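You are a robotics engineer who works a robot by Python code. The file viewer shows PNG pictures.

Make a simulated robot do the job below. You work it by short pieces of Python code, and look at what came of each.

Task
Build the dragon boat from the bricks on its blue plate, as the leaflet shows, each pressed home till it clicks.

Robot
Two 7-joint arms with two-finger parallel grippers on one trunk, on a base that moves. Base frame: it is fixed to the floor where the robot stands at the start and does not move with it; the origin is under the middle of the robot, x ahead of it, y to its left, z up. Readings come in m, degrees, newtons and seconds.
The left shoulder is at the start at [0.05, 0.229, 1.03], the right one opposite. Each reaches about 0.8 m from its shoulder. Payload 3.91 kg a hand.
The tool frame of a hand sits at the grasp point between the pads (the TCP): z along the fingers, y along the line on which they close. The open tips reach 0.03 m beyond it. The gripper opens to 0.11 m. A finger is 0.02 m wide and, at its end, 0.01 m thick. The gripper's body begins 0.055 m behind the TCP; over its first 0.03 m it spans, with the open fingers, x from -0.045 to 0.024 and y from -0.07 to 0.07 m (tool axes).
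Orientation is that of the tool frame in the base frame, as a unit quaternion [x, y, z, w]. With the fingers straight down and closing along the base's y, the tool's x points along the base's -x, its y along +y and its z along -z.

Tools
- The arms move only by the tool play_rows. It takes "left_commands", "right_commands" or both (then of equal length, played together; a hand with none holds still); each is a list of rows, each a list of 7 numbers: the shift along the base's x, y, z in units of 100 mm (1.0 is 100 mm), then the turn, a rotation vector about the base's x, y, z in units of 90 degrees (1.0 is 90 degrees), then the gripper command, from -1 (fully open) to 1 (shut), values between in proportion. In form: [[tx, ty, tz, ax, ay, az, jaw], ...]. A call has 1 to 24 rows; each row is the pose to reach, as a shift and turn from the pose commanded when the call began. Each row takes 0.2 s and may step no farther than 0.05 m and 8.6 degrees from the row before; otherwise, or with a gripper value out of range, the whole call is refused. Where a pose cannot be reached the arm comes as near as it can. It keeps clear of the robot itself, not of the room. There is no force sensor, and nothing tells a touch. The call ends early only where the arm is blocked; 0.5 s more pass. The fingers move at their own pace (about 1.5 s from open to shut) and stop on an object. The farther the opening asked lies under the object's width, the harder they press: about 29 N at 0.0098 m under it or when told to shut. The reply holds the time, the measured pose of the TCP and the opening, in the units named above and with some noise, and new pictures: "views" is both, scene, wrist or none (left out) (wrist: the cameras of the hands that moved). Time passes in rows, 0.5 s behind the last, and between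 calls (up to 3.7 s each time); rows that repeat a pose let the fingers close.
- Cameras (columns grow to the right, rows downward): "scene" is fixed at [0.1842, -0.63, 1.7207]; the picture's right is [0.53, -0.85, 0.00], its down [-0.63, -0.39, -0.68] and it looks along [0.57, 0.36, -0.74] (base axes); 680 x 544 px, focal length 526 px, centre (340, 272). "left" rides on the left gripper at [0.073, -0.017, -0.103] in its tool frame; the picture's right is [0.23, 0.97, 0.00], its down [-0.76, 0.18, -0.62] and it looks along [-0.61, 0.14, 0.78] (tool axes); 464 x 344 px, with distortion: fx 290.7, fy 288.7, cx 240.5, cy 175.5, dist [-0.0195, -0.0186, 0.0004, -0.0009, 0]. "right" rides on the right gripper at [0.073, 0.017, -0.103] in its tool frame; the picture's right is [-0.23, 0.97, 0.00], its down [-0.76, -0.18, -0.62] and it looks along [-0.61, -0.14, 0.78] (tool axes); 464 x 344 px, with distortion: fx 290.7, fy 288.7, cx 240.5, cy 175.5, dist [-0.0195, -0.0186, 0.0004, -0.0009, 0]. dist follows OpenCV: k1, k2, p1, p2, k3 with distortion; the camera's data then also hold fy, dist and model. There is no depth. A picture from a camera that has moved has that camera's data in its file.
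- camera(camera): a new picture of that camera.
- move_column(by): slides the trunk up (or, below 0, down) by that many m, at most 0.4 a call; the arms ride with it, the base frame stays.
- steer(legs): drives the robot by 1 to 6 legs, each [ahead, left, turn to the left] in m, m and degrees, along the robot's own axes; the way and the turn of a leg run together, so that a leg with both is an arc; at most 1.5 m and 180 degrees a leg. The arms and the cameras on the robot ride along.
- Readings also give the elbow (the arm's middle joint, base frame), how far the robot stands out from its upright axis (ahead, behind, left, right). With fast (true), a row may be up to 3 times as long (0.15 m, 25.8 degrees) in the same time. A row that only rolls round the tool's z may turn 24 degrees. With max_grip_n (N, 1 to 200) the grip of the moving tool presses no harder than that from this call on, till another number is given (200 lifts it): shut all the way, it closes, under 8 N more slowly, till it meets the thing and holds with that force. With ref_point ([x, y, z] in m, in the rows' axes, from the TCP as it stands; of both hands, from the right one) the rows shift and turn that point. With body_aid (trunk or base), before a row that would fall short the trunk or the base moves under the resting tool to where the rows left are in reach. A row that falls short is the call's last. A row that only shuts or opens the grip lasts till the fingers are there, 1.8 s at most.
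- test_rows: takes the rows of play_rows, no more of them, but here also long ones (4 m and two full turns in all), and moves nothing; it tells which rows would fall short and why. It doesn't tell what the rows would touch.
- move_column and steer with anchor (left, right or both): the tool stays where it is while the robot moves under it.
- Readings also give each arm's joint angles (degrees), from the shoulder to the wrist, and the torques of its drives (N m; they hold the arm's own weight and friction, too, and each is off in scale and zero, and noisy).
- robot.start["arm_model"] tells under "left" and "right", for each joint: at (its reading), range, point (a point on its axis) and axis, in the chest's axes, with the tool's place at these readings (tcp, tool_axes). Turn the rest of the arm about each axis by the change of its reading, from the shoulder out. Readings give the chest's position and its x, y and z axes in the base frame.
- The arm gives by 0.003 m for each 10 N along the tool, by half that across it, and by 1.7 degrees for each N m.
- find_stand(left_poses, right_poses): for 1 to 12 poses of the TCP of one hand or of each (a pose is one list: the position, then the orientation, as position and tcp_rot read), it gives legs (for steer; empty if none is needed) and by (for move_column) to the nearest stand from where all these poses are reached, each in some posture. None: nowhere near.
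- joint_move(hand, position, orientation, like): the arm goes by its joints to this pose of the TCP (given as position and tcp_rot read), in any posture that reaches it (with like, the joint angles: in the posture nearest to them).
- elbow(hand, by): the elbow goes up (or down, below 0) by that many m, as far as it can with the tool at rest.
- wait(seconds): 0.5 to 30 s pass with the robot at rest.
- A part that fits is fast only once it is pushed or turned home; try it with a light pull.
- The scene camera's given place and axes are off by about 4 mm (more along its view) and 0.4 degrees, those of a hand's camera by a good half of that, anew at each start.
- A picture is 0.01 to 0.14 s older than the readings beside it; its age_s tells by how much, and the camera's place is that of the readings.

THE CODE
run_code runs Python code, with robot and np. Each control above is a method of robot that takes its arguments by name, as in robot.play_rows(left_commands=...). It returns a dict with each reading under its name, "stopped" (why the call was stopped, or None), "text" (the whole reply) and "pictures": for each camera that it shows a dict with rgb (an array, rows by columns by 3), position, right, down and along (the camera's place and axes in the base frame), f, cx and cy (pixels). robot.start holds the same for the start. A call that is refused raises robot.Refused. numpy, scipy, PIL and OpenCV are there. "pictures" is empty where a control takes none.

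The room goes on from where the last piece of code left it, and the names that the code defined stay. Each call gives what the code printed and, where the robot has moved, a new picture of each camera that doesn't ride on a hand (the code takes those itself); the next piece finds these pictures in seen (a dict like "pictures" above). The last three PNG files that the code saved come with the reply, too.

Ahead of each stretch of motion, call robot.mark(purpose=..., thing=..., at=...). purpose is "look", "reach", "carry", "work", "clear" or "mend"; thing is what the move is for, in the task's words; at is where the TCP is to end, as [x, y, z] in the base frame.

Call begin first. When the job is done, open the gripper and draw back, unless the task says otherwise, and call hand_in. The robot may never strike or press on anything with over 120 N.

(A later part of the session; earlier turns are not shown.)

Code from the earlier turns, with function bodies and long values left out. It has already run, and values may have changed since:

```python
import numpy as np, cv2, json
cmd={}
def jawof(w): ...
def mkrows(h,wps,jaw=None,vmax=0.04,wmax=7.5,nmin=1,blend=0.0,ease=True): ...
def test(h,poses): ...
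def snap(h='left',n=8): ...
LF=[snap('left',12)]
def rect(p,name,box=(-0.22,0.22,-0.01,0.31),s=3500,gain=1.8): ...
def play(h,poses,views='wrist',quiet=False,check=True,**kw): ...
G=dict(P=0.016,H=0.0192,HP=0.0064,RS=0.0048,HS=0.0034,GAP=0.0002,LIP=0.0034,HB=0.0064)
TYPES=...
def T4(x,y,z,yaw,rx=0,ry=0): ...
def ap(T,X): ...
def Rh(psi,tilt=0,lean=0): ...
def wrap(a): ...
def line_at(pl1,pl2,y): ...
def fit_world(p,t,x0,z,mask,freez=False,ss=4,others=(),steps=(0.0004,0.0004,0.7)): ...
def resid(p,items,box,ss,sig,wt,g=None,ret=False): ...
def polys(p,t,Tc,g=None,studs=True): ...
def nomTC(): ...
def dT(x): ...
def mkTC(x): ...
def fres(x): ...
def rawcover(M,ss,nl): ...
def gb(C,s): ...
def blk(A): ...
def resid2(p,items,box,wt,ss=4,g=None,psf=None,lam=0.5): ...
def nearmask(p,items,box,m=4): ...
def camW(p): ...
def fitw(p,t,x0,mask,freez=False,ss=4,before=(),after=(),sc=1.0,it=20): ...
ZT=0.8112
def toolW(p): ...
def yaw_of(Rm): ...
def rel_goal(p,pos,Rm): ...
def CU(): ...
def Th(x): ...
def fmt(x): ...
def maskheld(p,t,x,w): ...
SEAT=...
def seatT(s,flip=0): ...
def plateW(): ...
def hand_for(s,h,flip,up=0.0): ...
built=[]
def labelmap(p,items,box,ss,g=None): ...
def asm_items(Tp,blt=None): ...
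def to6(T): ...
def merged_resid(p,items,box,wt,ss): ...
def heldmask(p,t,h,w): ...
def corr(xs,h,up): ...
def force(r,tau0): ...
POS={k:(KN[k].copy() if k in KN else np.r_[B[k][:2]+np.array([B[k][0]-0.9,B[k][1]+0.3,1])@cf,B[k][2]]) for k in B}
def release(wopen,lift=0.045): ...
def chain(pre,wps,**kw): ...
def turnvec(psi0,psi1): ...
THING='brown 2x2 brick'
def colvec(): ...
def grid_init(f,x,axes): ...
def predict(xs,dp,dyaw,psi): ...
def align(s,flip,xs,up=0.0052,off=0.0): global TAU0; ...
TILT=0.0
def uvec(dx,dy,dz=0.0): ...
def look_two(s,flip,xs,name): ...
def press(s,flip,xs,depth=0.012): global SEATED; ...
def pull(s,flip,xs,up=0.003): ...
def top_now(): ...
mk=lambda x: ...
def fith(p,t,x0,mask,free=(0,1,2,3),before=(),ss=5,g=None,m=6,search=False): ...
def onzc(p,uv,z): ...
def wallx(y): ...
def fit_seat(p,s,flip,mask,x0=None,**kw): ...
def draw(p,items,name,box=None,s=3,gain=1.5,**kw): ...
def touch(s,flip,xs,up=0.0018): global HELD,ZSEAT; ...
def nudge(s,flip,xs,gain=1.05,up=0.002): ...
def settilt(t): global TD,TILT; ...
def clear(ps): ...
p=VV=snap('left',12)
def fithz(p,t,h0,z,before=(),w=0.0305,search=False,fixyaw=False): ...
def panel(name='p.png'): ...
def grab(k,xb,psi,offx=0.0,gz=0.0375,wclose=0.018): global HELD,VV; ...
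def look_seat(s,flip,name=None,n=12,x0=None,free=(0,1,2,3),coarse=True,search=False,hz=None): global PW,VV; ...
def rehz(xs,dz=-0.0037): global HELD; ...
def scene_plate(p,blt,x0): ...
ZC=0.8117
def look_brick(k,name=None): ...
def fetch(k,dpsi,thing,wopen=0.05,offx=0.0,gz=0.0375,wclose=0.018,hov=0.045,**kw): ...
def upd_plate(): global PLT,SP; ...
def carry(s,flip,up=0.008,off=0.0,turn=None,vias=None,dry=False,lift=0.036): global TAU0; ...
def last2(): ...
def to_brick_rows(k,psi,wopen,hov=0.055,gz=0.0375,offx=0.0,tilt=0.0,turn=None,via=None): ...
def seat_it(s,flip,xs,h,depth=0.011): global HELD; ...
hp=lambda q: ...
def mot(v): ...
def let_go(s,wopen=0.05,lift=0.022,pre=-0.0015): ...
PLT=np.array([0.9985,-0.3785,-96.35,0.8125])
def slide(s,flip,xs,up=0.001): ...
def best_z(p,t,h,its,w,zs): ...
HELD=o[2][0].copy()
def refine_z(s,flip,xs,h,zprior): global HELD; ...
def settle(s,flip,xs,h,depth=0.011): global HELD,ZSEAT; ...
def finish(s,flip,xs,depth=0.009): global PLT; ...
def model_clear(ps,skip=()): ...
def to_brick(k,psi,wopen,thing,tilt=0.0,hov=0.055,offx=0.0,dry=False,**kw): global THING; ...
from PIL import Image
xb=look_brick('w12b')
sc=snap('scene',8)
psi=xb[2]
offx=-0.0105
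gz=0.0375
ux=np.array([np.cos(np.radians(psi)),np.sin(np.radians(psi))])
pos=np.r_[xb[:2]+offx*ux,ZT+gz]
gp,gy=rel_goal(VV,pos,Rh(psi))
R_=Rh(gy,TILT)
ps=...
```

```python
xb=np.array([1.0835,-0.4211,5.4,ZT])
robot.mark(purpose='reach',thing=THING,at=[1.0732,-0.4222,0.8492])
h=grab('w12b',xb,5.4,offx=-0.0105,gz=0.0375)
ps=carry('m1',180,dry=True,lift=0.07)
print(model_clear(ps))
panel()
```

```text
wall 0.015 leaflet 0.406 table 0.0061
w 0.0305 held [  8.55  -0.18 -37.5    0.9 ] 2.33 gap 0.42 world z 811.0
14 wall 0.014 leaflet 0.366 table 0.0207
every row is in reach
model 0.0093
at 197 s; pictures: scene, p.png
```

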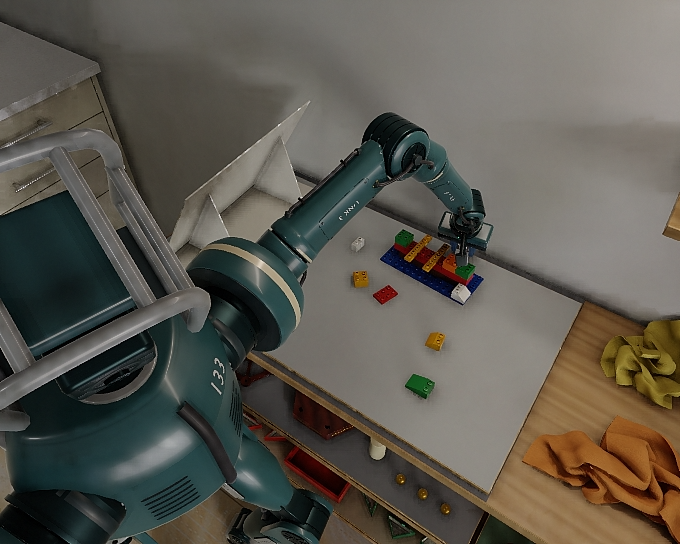

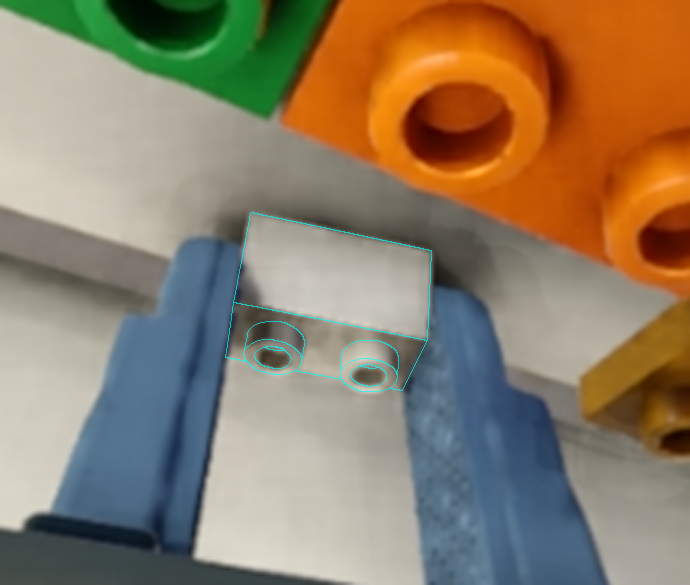

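```python
def held_clear(ps,t):
    nx,ny,hk,_=TYPES[t];Pi=plateW();o=[]
    B=np.array([[x,y,z] for x in np.linspace(-nx*0.008,nx*0.008,2*nx+1) for y in np.linspace(-ny*0.008,ny*0.008,2*ny+1) for z in (0,G[hk]/2,G[hk])])
    B=ap(T4(*HELD[:4]),B);pr=cmd['left']
    for q in ps:
        best=1
        for u in (0.25,0.5,0.75,1):
            p=pr[0]*(1-u)+q[0]*u;y=yaw_of(pr[1])+u*wrap(yaw_of(q[1])-yaw_of(pr[1]));X=ap(T4(p[0],p[1],p[2],y),B)
            for s in built:
                nx_,ny_,hk_,_=TYPES[SEAT[s][0]];L=ap(np.linalg.inv(Pi@seatT(s)),X);hh=G[hk_]+0.0045
                d=np.maximum(np.abs(L-[0,0,hh/2])-[nx_*0.008,ny_*0.008,hh/2],0);best=min(best,np.linalg.norm(d,axis=1).min())
        o.append(round(best*1e3,1));pr=q
    return o
print(held_clear(ps,'12'));print([model_clear([q])[6:] for q in ps])
for q in ps: print(np.round(q[0],4),round(yaw_of(q[1]),1))
```

```text
[np.float64(30.4), np.float64(28.6), np.float64(27.5), np.float64(24.0), np.float64(21.7), np.float64(21.9), np.float64(23.9), np.float64(25.4), np.float64(25.5), np.float64(25.5), np.float64(25.5), np.float64(21.0), np.float64(11.3), np.float64(3.5)]
['0.0123', '0.0252', '0.0325', '0.0287', '0.0271', '0.0291', '0.0312', '0.0314', '0.0313', '0.0326', '0.0317', '0.0280', '0.0166', '0.0093']
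[ 1.0733 -0.4221  0.8639] 5.5
[ 1.0733 -0.4221  0.8932] 5.5
[ 1.0715 -0.4203  0.9161] 6.4
[ 1.065  -0.4136  0.9214] 14.6
[ 1.0593 -0.4078  0.9243] 22.8
[ 1.0547 -0.4031  0.9277] 31.0
[ 1.0483 -0.3966  0.9297] 39.2
[ 1.0396 -0.3876  0.9298] 47.4
[ 1.0306 -0.3785  0.9298] 55.6
[ 1.0217 -0.3693  0.9298] 63.8
[ 1.0127 -0.3602  0.9298] 72.1
[ 1.0044 -0.3517  0.928 ] 80.3
[ 1.0016 -0.3488  0.9156] 82.3
[ 1.0016 -0.3488  0.9078] 82.3
at 197 s; pictures: none, as the robot has not moved
```

```python
xs,h=carry('m1',180,lift=0.07)
panel()
```

```text
14 wall 0.014 leaflet 0.366 table 0.0207
t 200.2 stopped None | [1.0019, -0.3478, 0.9065] [-0.645, 0.738, 0.13, 0.151] w 0.0305 q [-35.3, 137.2, -53.4, 85.0, -19.5, 49.4, -62.5] elb [0.7785, -0.368, 1.2874] base [0.3169, -0.2192, -86.0] chest [0.3167, -0.2143, 1.1179]
   meas-cmd mm [ 0.3  1.  -1.3] deg [-0.04 -0.16 -0.01]
  seat [  7.99   1.84 -43.84   1.13] 2.44 held [  8.5   -0.15 -37.5    0.2 ] 2.27 gap 0.28 seat-held [-0.51  1.99 -6.34  0.93] | plate [ 997.72 -380.31  811.4   -96.6 ]
at 200 s; pictures: scene, p.png
```

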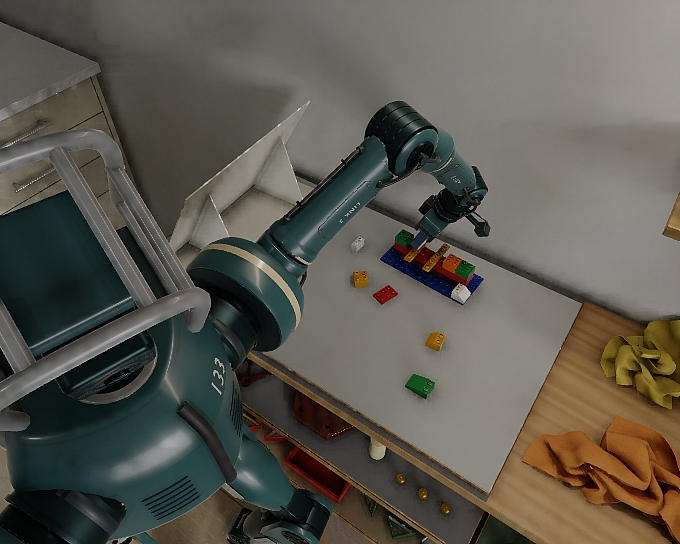

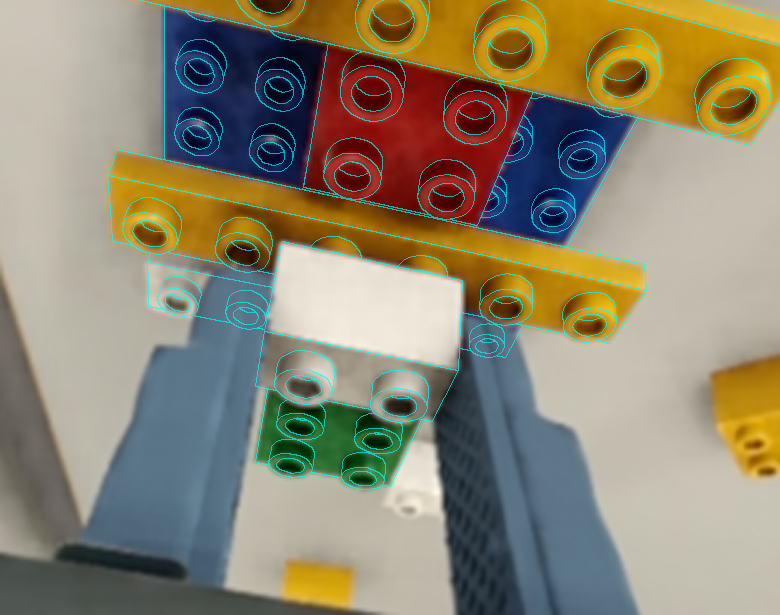

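```python
xs,h,ok=seat_it('m1',180,xs,h,0.008)
last2()
```

```text
touch: F [1.1 0.4 1.4]
  seat [  9.02  -0.2  -40.99   0.2 ] 2.45 held [  8.48  -0.13 -37.5    0.62] 2.11 gap 0.32 seat-held [ 0.54 -0.06 -3.49 -0.42] | plate [ 997.21 -378.49  811.5   -96.67]
slide [1.14 0.15] F [ 3.8 -1.   2.1]
  seat [  9.12  -0.17 -40.88   0.22] 2.31 held [  8.45  -0.15 -37.5    0.71] 2.07 gap 0.37 seat-held [ 0.67 -0.02 -3.38 -0.49] | plate [ 997.75 -377.83  811.33  -96.7 ]
slide [1.26 0.22] F [ 4.4 -2.7  0.1]
  seat [  8.89  -0.14 -40.65   0.29] 2.27 held [  8.54  -0.13 -37.5    0.2 ] 2.14 gap 0.35 seat-held [ 0.35 -0.01 -3.15  0.09] | plate [ 996.64 -380.37  813.65  -96.72]
pressed: F [ 3.6 -0.5 15.7] meas-cmd [-1.5 -2.5  8.7]
  seat [  9.19  -0.1  -38.24   0.34] 2.37 held [  8.52  -0.08 -37.5    0.38] 2.49 gap 0.32 seat-held [ 0.67 -0.02 -0.74 -0.04] | plate [ 995.95 -378.5   812.54  -96.62]
HOME went down mm 2.40 gap by sight line mm 0.19
at 203 s; pictures: scene, p.png
```

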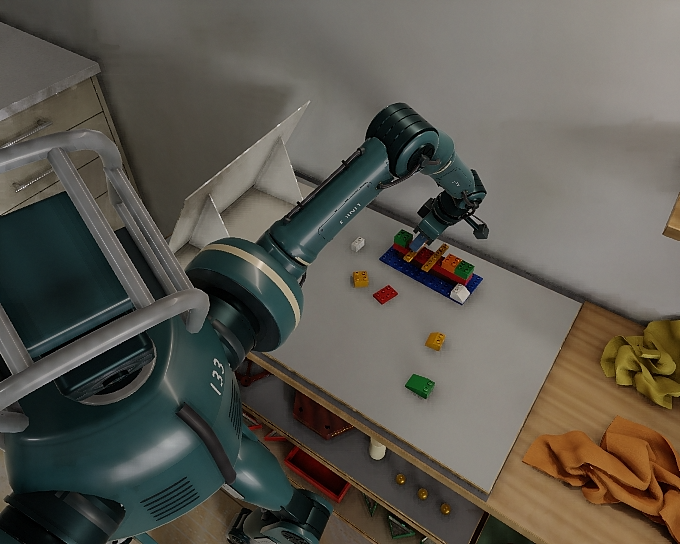

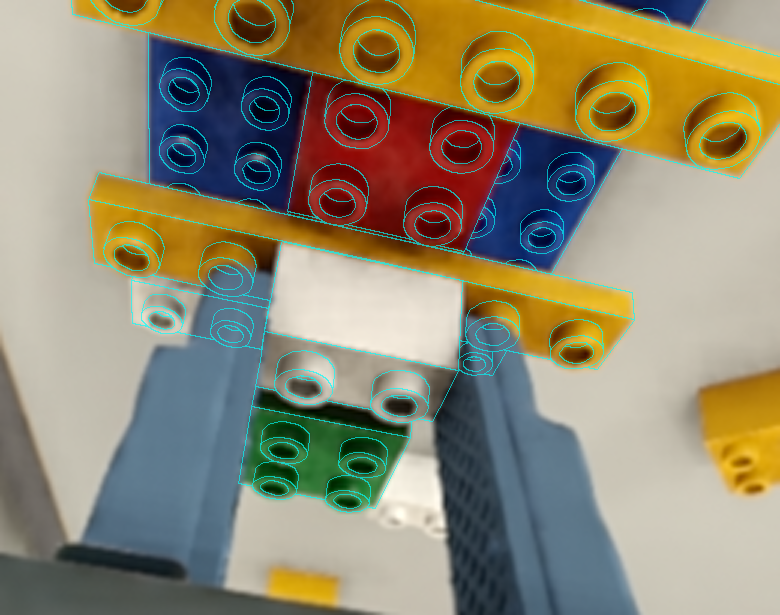

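```python
p=snap('left',24)
im=Image.fromarray(np.uint8(np.clip(p['rgb']*1.3,0,255)))
im.crop((170,55,320,165)).resize((1200,880),Image.BICUBIC).save('l.png')
print(PLT)
```

```text
[  0.996   -0.3785 -96.6172   0.8125]
at 203 s; pictures: l.png
```

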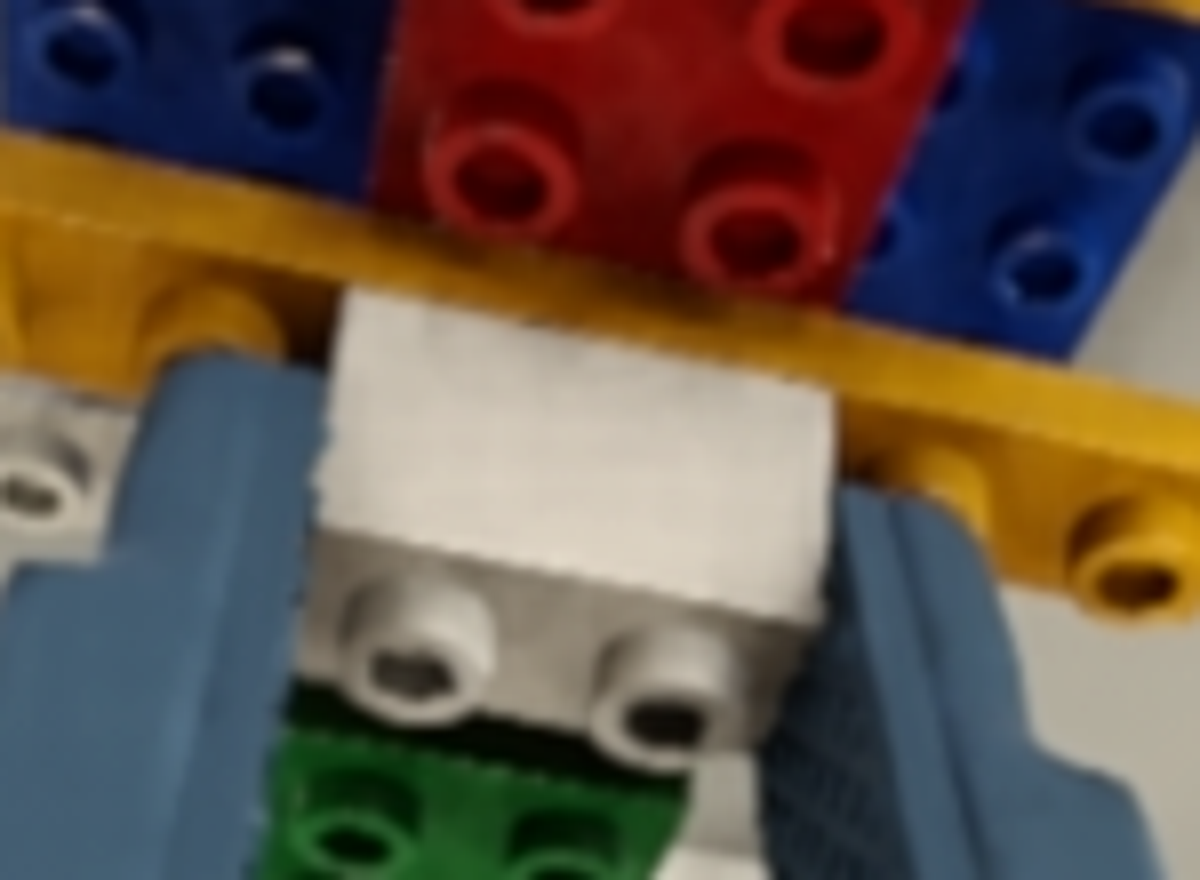

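```python
let_go('m1',0.048,lift=0.024)
PLT[:2]=[0.9972,-0.3792]
h=fetch('w12a',0,'white 1x2 brick',wopen=0.048)
ps=carry('m2',180,dry=True,lift=0.05)
print(model_clear(ps),np.array(held_clear(ps,'12')))
panel()
```

```text
6 wall 0.065 leaflet 0.177 table 0.0075 model 0.0175
t 205.8 stopped None | [0.9732, -0.1968, 0.8951] [-0.655, 0.755, -0.001, 0.001] w 0.0478 q [13.4, 134.4, -95.1, 98.6, -16.5, 36.2, -92.4] elb [0.7793, -0.1827, 1.3154] base [0.3169, -0.2192, -86.0] chest [0.3168, -0.2155, 1.1191]
   meas-cmd mm [ 0.3 -1.4  1.4] deg [-0.01 -0.16 -0.16]
w12a [ 973.26 -195.66  811.2    83.18] 1.49 was [ 0.9729 -0.1954 82.0444] cam-cmd [ 1.  -1.3  1.1]
plate [  0.9966  -0.3776 -96.424    0.8125] 7.9 used
wall 0.096 leaflet 0.176 table 0.0080
w 0.0304 held [ -1.66  -0.04 -37.5   -0.23] 1.55 gap 0.38 world z 811.8
10 wall 0.063 leaflet 0.177 table 0.0214
every row is in reach
model 0.0110 [73.9 72.8 53.3 21.3  9.8 12.5 11.5 11.3 10.6  3.5]
at 208 s; pictures: scene, p.png
```

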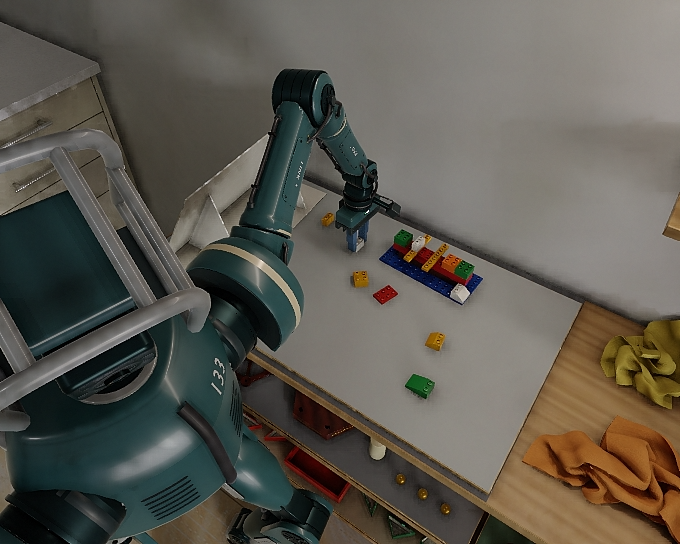

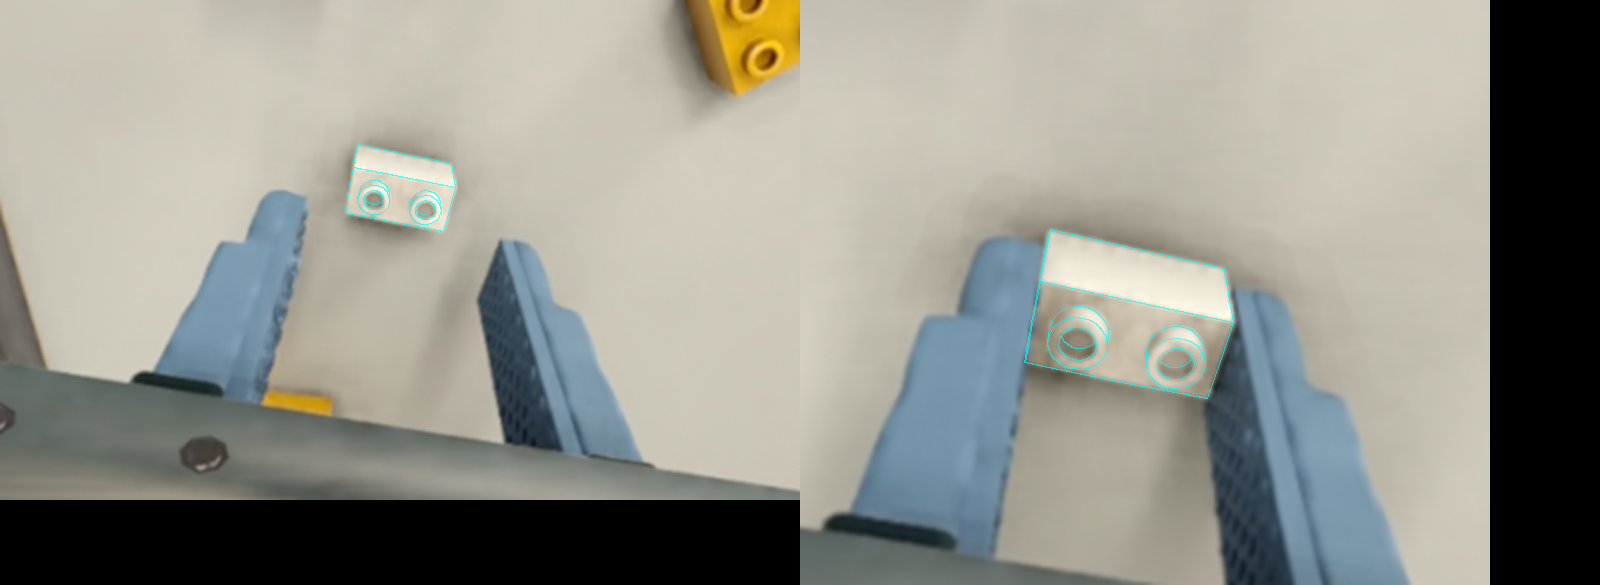

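```python
ps=carry('m2',180,dry=True,lift=0.062);print(model_clear(ps),np.array(held_clear(ps,'12')))
xs,h=carry('m2',180,lift=0.062)
panel()
```

```text
10 wall 0.063 leaflet 0.176 table 0.0219
every row is in reach
model 0.0110 [73.9 73.9 63.1 30.3 12.8 14.7 11.5 10.6 10.9  3.5]
10 wall 0.063 leaflet 0.176 table 0.0219
t 209.9 stopped None | [0.9942, -0.3829, 0.9095] [-0.668, 0.744, 0.001, -0.002] w 0.0304 q [-14.1, 131.4, -58.6, 87.8, -14.0, 43.8, -69.8] elb [0.7961, -0.2912, 1.3025] base [0.3169, -0.2192, -86.0] chest [0.3168, -0.2154, 1.1192]
   meas-cmd mm [-1.9  1.8  1.7] deg [-0.07  0.25  0.13]
  seat [ -3.1   -0.34 -44.84  -0.16] 2.49 held [ -1.59  -0.05 -37.5   -0.16] 1.84 gap 0.28 seat-held [-1.51 -0.29 -7.34 -0.  ] | plate [ 996.25 -378.05  813.7   -96.37]
at 210 s; pictures: scene, p.png
```

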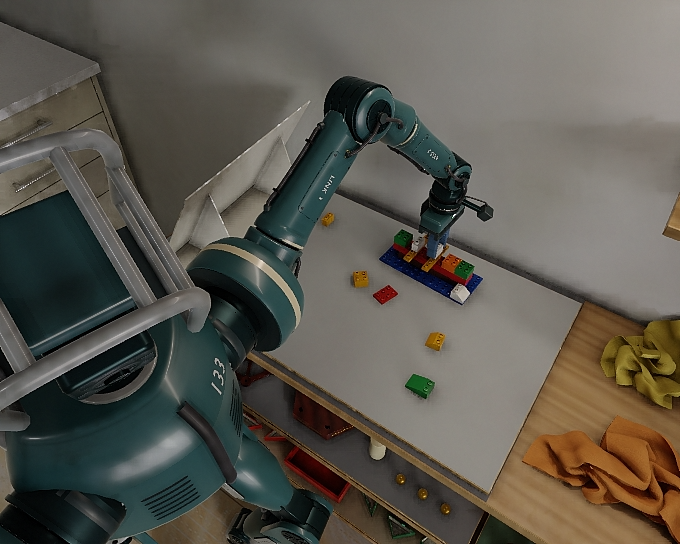

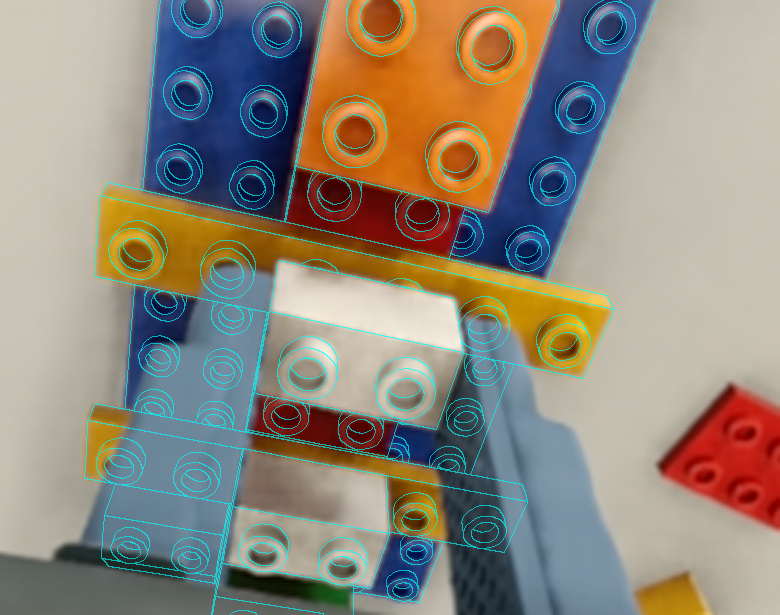

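```python
xs,h,ok=seat_it('m2',180,xs,h,0.008)
last2()
```

```text
touch: F [1.5 0.8 4.2]
  seat [ -0.58   0.62 -41.39  -0.24] 2.13 held [ -1.55  -0.01 -37.5   -0.22] 1.8 gap 0.29 seat-held [ 0.97  0.63 -3.89 -0.03] | plate [ 995.65 -379.93  812.84  -96.6 ]
slide [1.48 1.07] F [ 2.  -3.1  4.6]
  seat [ -0.62   0.67 -41.37  -0.19] 2.26 held [ -1.56  -0.04 -37.5   -0.2 ] 1.84 gap 0.27 seat-held [ 0.94  0.71 -3.87  0.01] | plate [ 997.17 -378.57  812.65  -96.56]
slide [1.42 1.18] F [-0.3 -2.4  2.1]
  seat [ -1.96  -0.07 -38.9   -0.22] 2.26 held [ -1.55  -0.04 -37.5   -0.14] 1.84 gap 0.31 seat-held [-0.41 -0.02 -1.4  -0.08] | plate [ 996.39 -377.39  813.13  -96.51]
pressed: F [ 1.   0.1 12.6] meas-cmd [ 0.2 -0.2  8.9]
  seat [ -1.86  -0.01 -37.22  -0.25] 2.33 held [ -1.57   0.   -37.5   -0.09] 1.85 gap 0.30 seat-held [-0.29 -0.02  0.28 -0.16] | plate [ 997.1  -377.41  812.04  -96.5 ]
HOME went down mm 1.68 gap by sight line mm 0.27
at 213 s; pictures: scene, p.png
```

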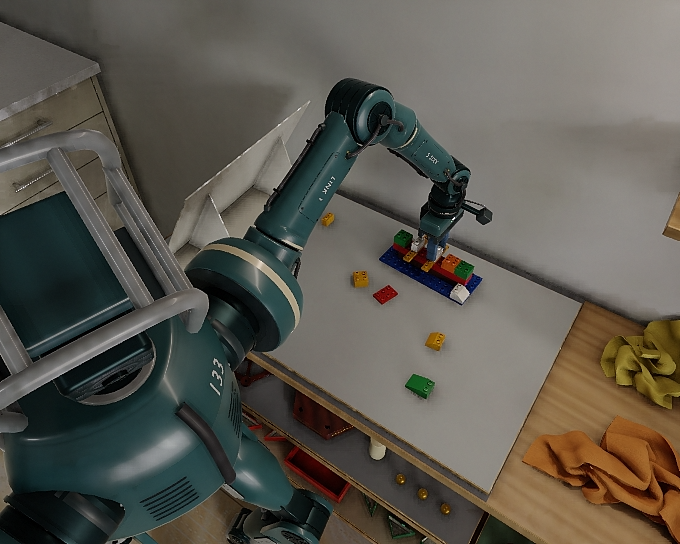

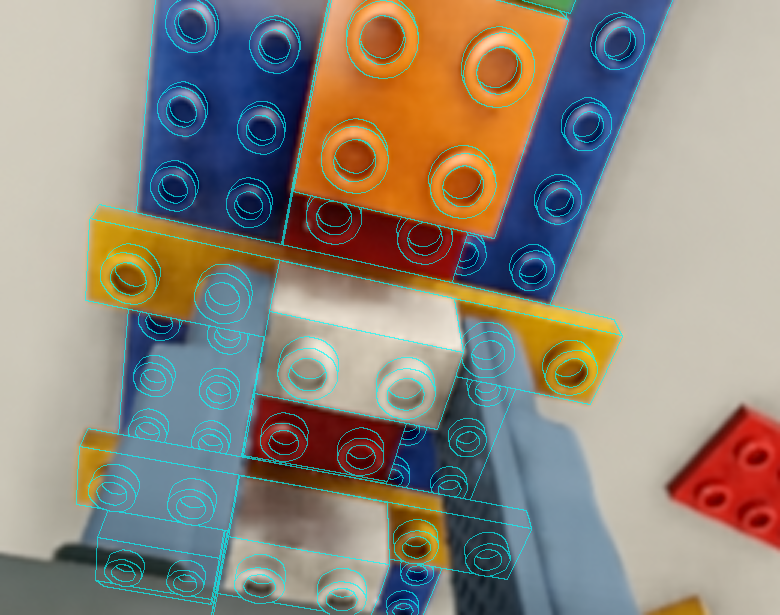

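```python
let_go('m2',0.05,lift=0.024)
h=fetch('yslope',0,'yellow slope',wopen=0.05,offx=-0.008,gz=0.0355)
ps=carry('yT',0,dry=True,lift=0.05)
print(model_clear(ps),np.array(held_clear(ps,'s2')))
panel()
```

```text
7 wall 0.077 leaflet 0.365 table 0.0055 model 0.0143
t 216.1 stopped None | [0.8152, -0.4821, 0.8923] [0.728, -0.685, 0.0, -0.001] w 0.0504 q [-21.3, 143.2, -33.4, 116.3, -34.1, 28.7, -16.0] elb [0.7529, -0.3338, 1.336] base [0.3169, -0.2192, -86.0] chest [0.3174, -0.2153, 1.1188]
   meas-cmd mm [-0.1 -0.4  0.6] deg [ 0.08 -0.08 -0.13]
yslope [ 814.12 -473.29  811.2    94.16] 1.17 was [ 0.8148 -0.4737 93.6184] cam-cmd [-0.6  0.  -0.3]
plate [  0.9964  -0.377  -96.2629   0.8125] 10.8 NOT used
wall 0.238 leaflet 0.462 table 0.0060
w 0.0309 held [  8.45   0.27 -35.5    0.12] 1.78 gap 0.36 world z 810.5
11 wall 0.056 leaflet 0.265 table 0.0208
every row is in reach
model 0.0090 [105.2 103.5  88.   67.9  43.6  34.6  30.7  19.1  18.7  11.4   3.5]
at 218 s; pictures: scene, p.png
```

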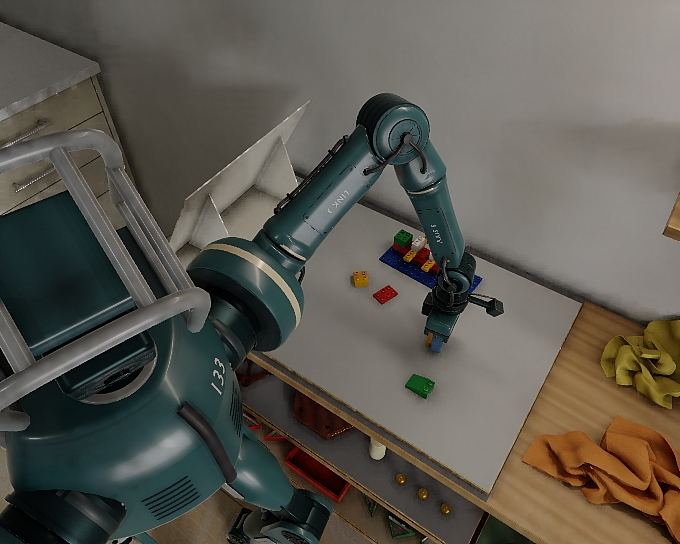

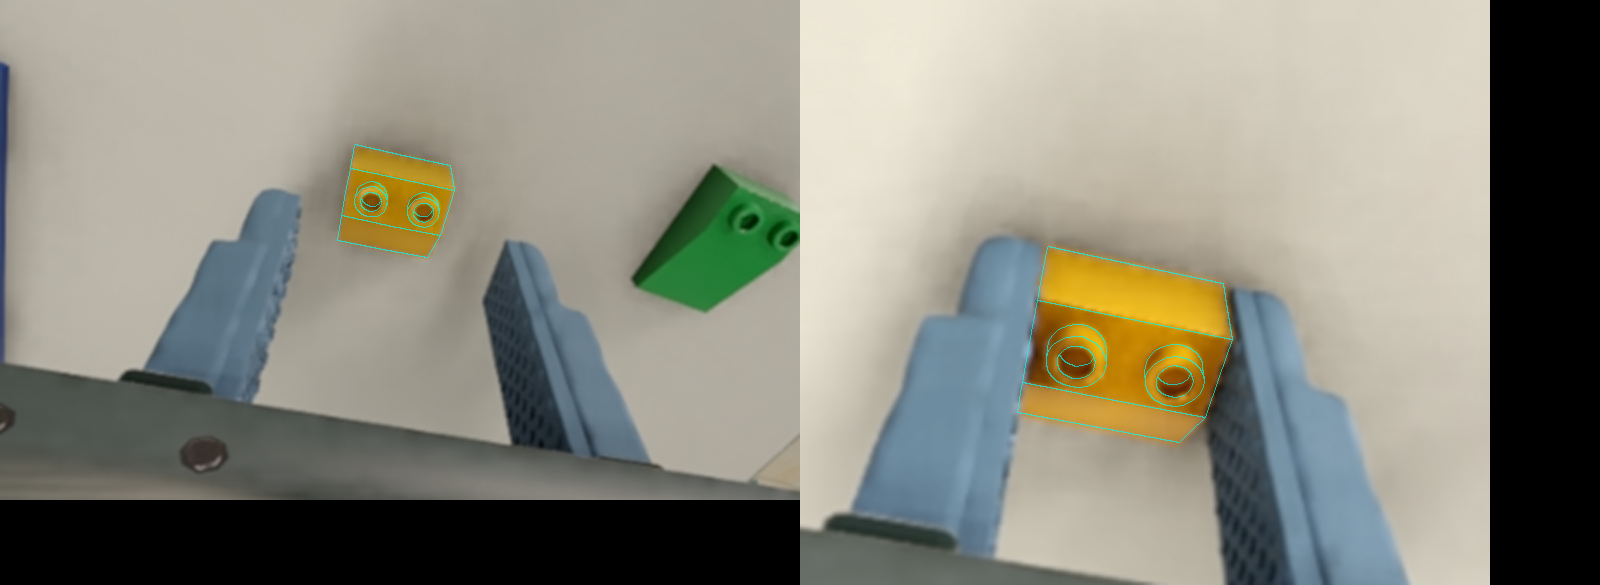

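```python
for n in ['S','L','R','S1','W0','V1','V2','V3','V4','PA','PB','PC','PD','PE']:
    v=globals()[n];print(n,v['rgb'].shape,np.round(v['position'],3),np.round(v['along'],2),'f32' in v)
ims=[np.uint8(np.clip(globals()[n]['rgb'],0,255)) for n in ['W0','V1','V2','V3']]
ims=[cv2.resize(i,(696,516)) for i in ims]
Image.fromarray(np.vstack([np.hstack(ims[:2]),np.hstack(ims[2:])])).save('a.png')
```

```text
S (544, 680, 3) [ 0.184 -0.63   1.721] [ 0.57  0.36 -0.74] True
L (344, 464, 3) [ 0.343 -0.014  1.223] [ 0.61  0.14 -0.78] False
R (344, 464, 3) [ 0.281 -0.309  1.204] [ 0.61 -0.14 -0.78] False
S1 (544, 680, 3) [ 0.184 -0.63   1.721] [ 0.57  0.36 -0.74] True
W0 (344, 464, 3) [ 0.902 -0.533  1.272] [ 0.08  0.62 -0.78] True
V1 (344, 464, 3) [ 0.963 -0.652  1.027] [ 0.2   0.59 -0.78] True
V2 (344, 464, 3) [ 0.956 -0.659  0.954] [ 0.2   0.59 -0.78] True
V3 (344, 464, 3) [ 1.014 -0.406  0.968] [-0.08  0.62 -0.78] True
V4 (344, 464, 3) [ 1.003 -0.501  0.96 ] [-0.08  0.62 -0.78] True
PA (344, 464, 3) [ 1.01  -0.414  0.993] [-0.07  0.62 -0.78] True
PB (344, 464, 3) [ 1.01  -0.415  0.998] [-0.07  0.62 -0.78] True
PC (344, 464, 3) [ 1.009 -0.414  0.989] [-0.07  0.62 -0.78] True
PD (344, 464, 3) [ 1.011 -0.414  0.992] [-0.07  0.62 -0.78] True
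PE (344, 464, 3) [ 1.011 -0.414  0.989] [-0.07  0.62 -0.78] True
at 218 s; pictures: a.png
```

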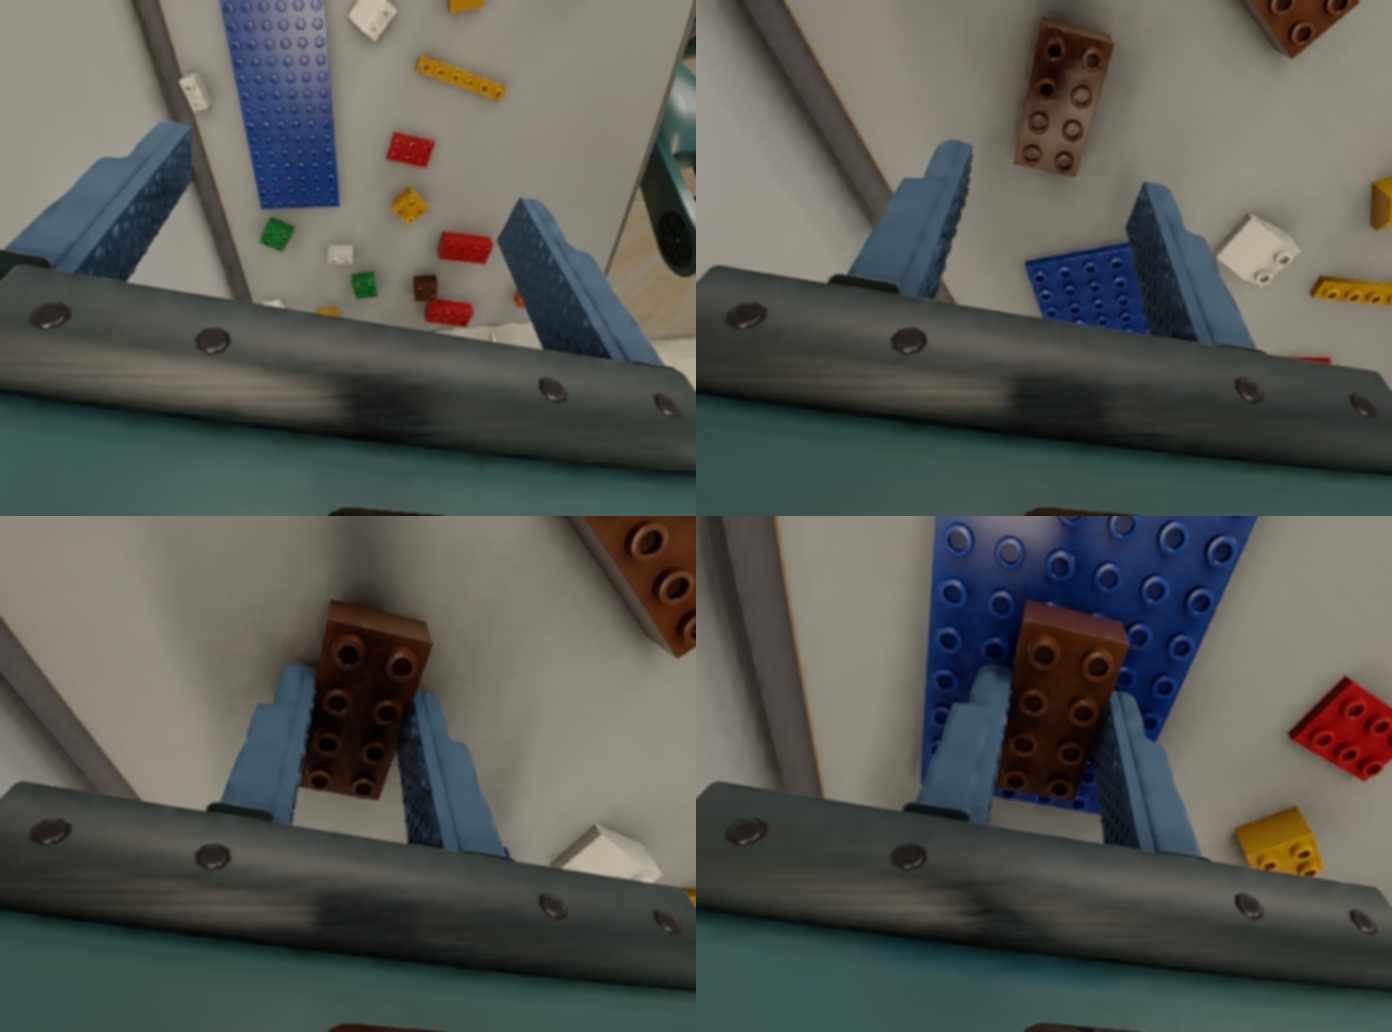

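```python
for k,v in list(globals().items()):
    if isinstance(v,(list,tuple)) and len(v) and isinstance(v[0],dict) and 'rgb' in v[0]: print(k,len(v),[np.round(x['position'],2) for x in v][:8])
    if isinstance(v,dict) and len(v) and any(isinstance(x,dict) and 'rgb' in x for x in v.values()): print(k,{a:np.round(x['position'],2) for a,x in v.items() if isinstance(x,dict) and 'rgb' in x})
for n in ['p','p_']: print(n,np.round(globals()[n]['position'],2))
```

```text
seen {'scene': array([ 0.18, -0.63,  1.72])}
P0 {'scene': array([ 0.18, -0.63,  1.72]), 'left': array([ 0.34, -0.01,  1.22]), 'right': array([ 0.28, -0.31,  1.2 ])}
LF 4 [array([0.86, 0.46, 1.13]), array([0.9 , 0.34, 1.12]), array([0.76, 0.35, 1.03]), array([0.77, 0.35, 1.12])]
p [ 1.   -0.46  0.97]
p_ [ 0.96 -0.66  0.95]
at 218 s; pictures: none, as the robot has not moved
```

```python
rect(LF[1],'a.png');rect(LF[2],'b.png');rect(LF[3],'c.png')
```

```text
at 218 s; pictures: a.png, b.png, c.png
```

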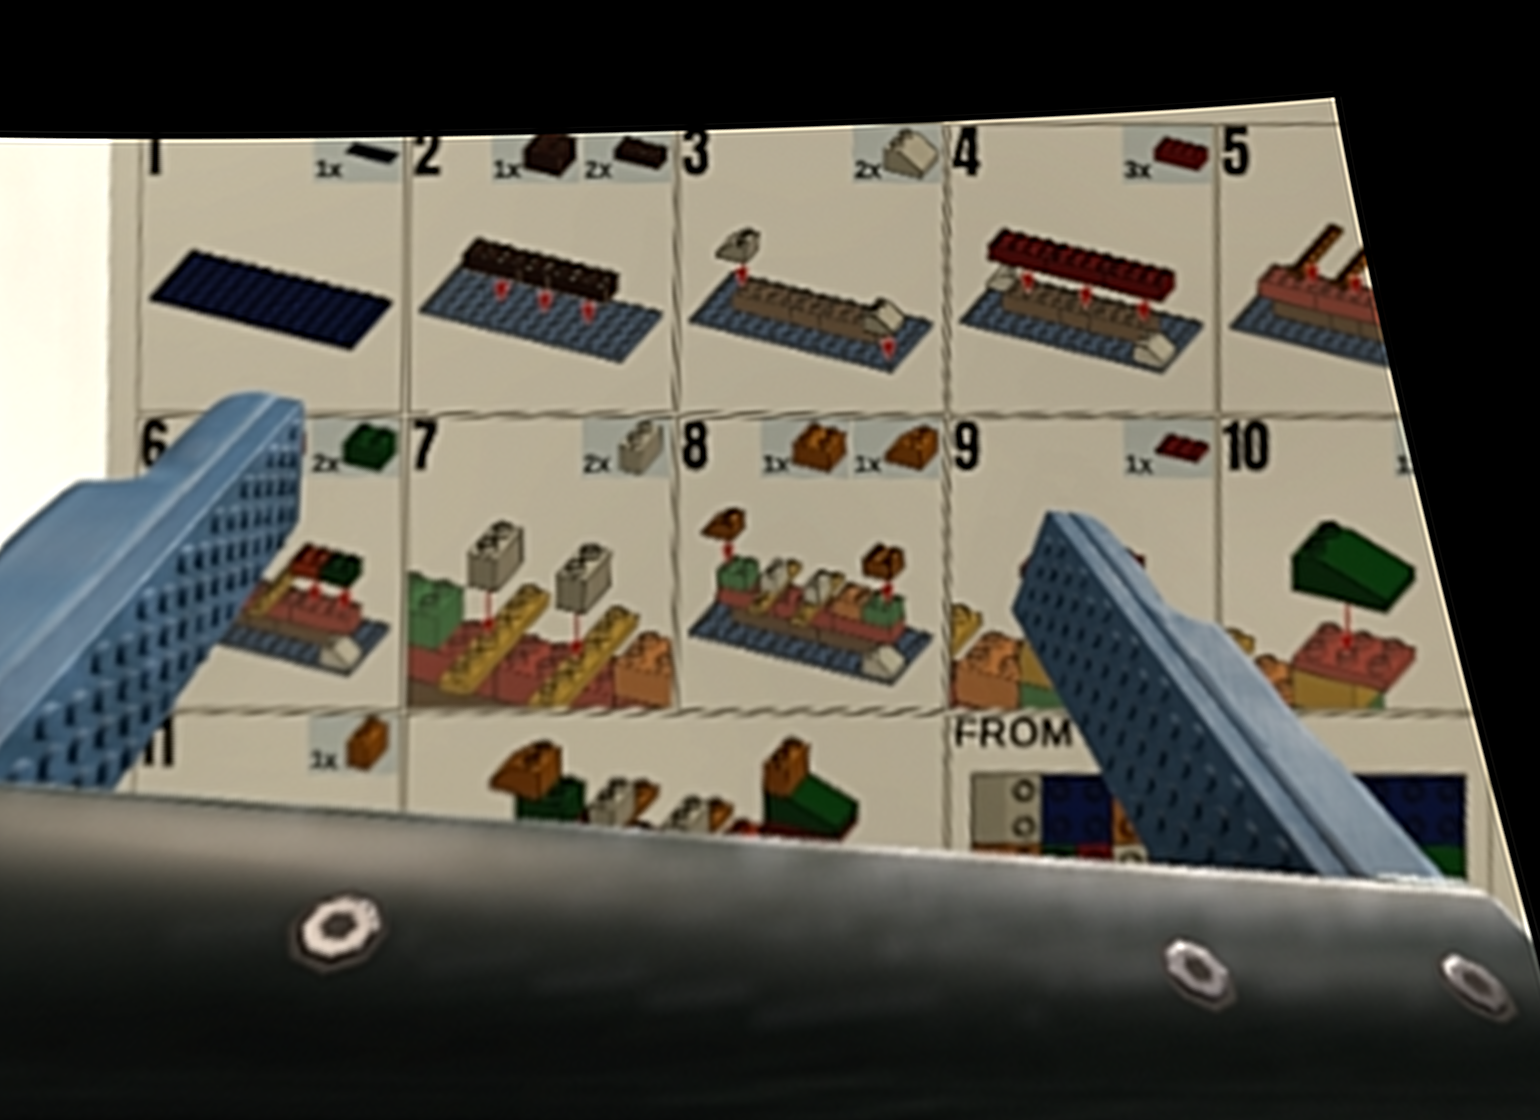

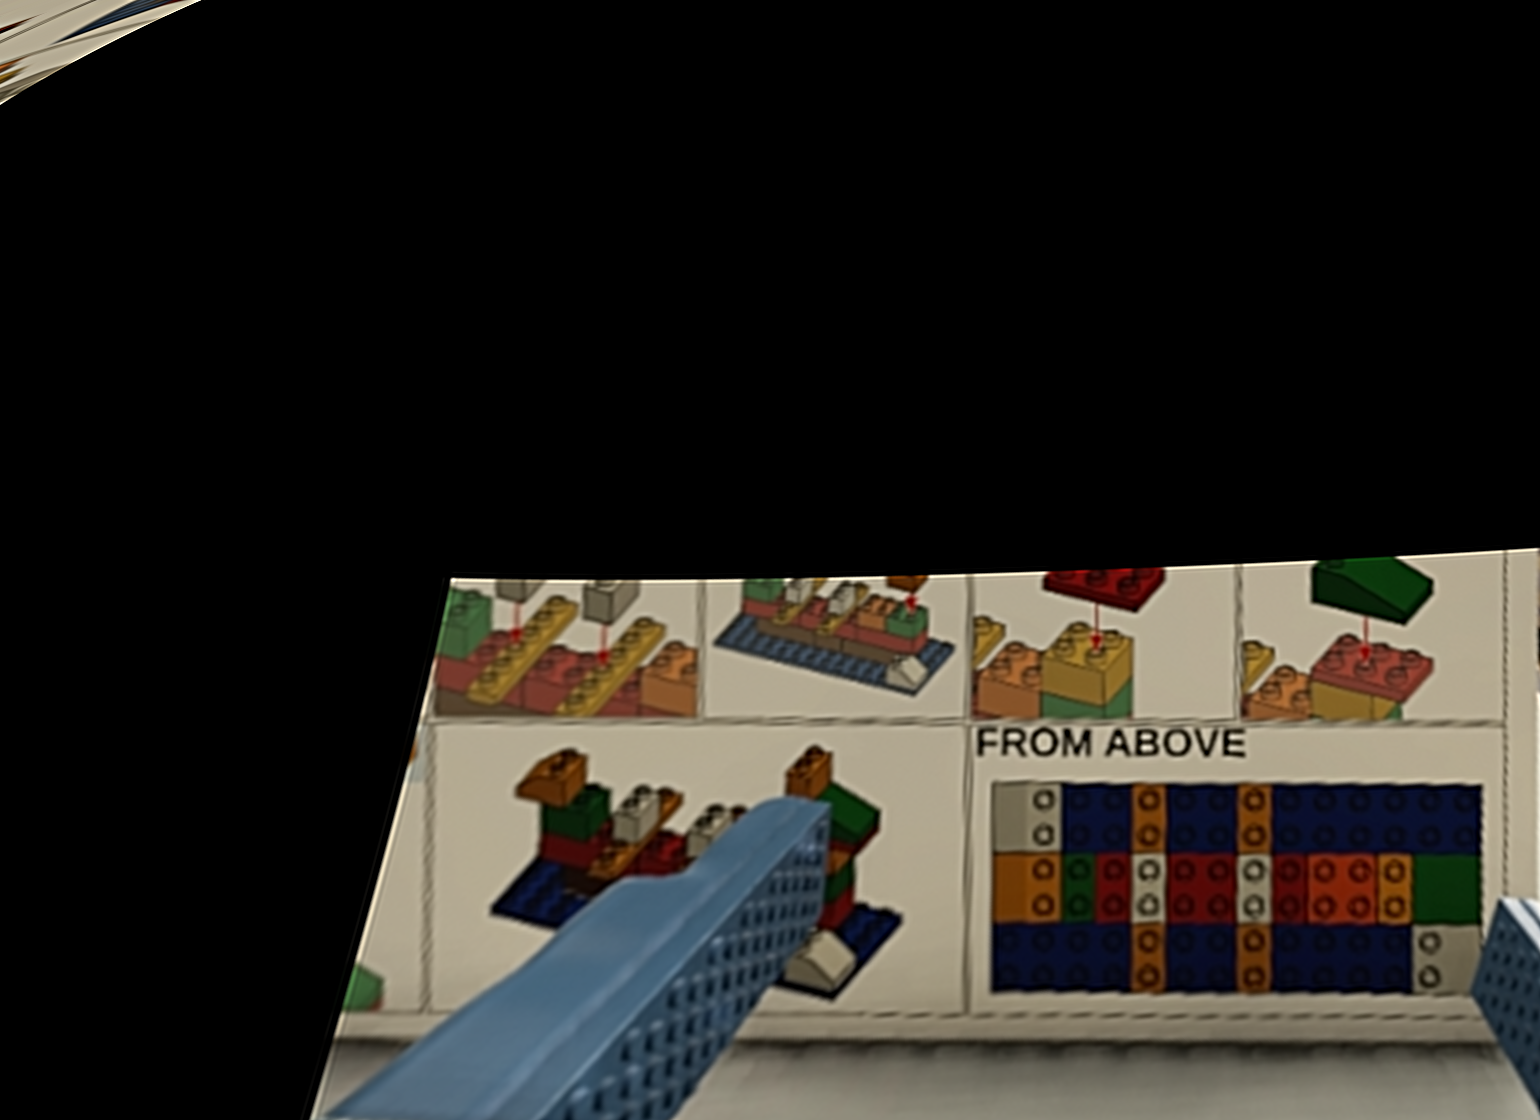

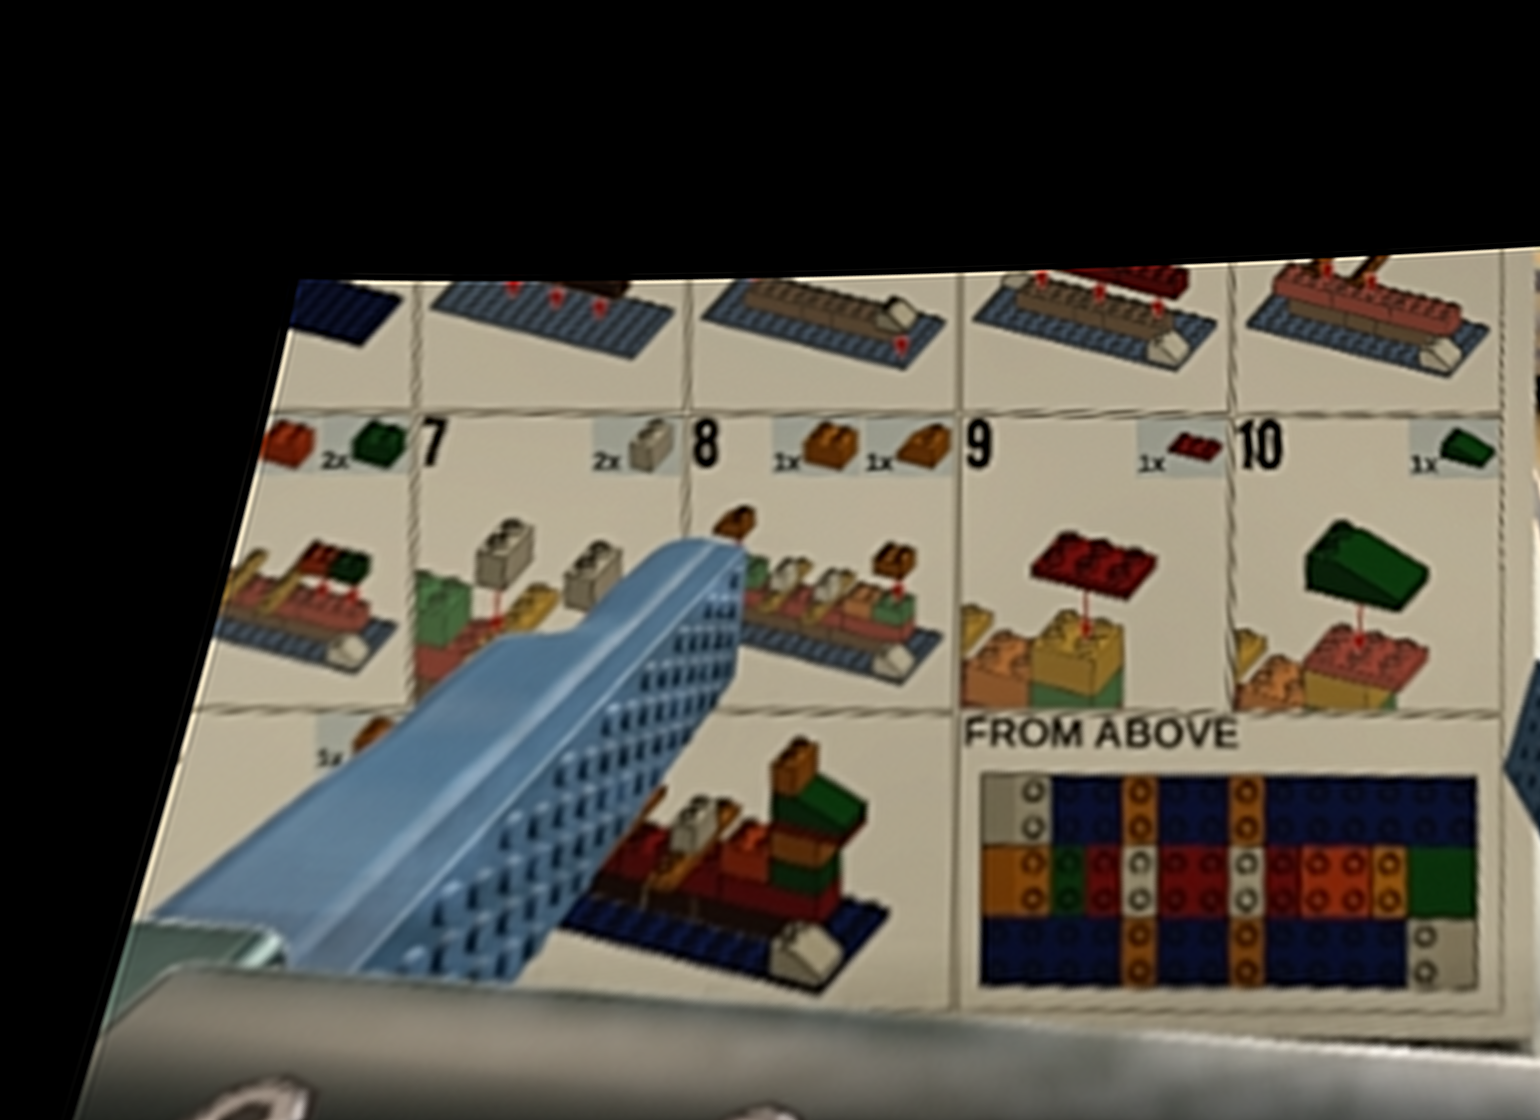

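```python
xs,h=carry('yT',0,lift=0.04)
panel()
```

```text
11 wall 0.056 leaflet 0.265 table 0.0204
t 220.3 stopped None | [1.0081, -0.2919, 0.9179] [-0.667, 0.745, -0.001, 0.001] w 0.0309 q [24.4, 128.2, -78.3, 89.7, -44.3, 52.1, -61.0] elb [0.7967, -0.1619, 1.2804] base [0.3169, -0.2192, -86.0] chest [0.3174, -0.2153, 1.1187]
   meas-cmd mm [ 0.8 -1.5 -0.7] deg [-0.01 -0.16  0.3 ]
  seat [  8.23   2.03 -42.01  -0.48] 2.51 held [  8.42   0.29 -35.5    0.2 ] 2.08 gap 0.17 seat-held [-0.18  1.74 -6.51 -0.68] | plate [ 995.05 -377.07  812.4   -96.83]
at 220 s; pictures: scene, p.png
```

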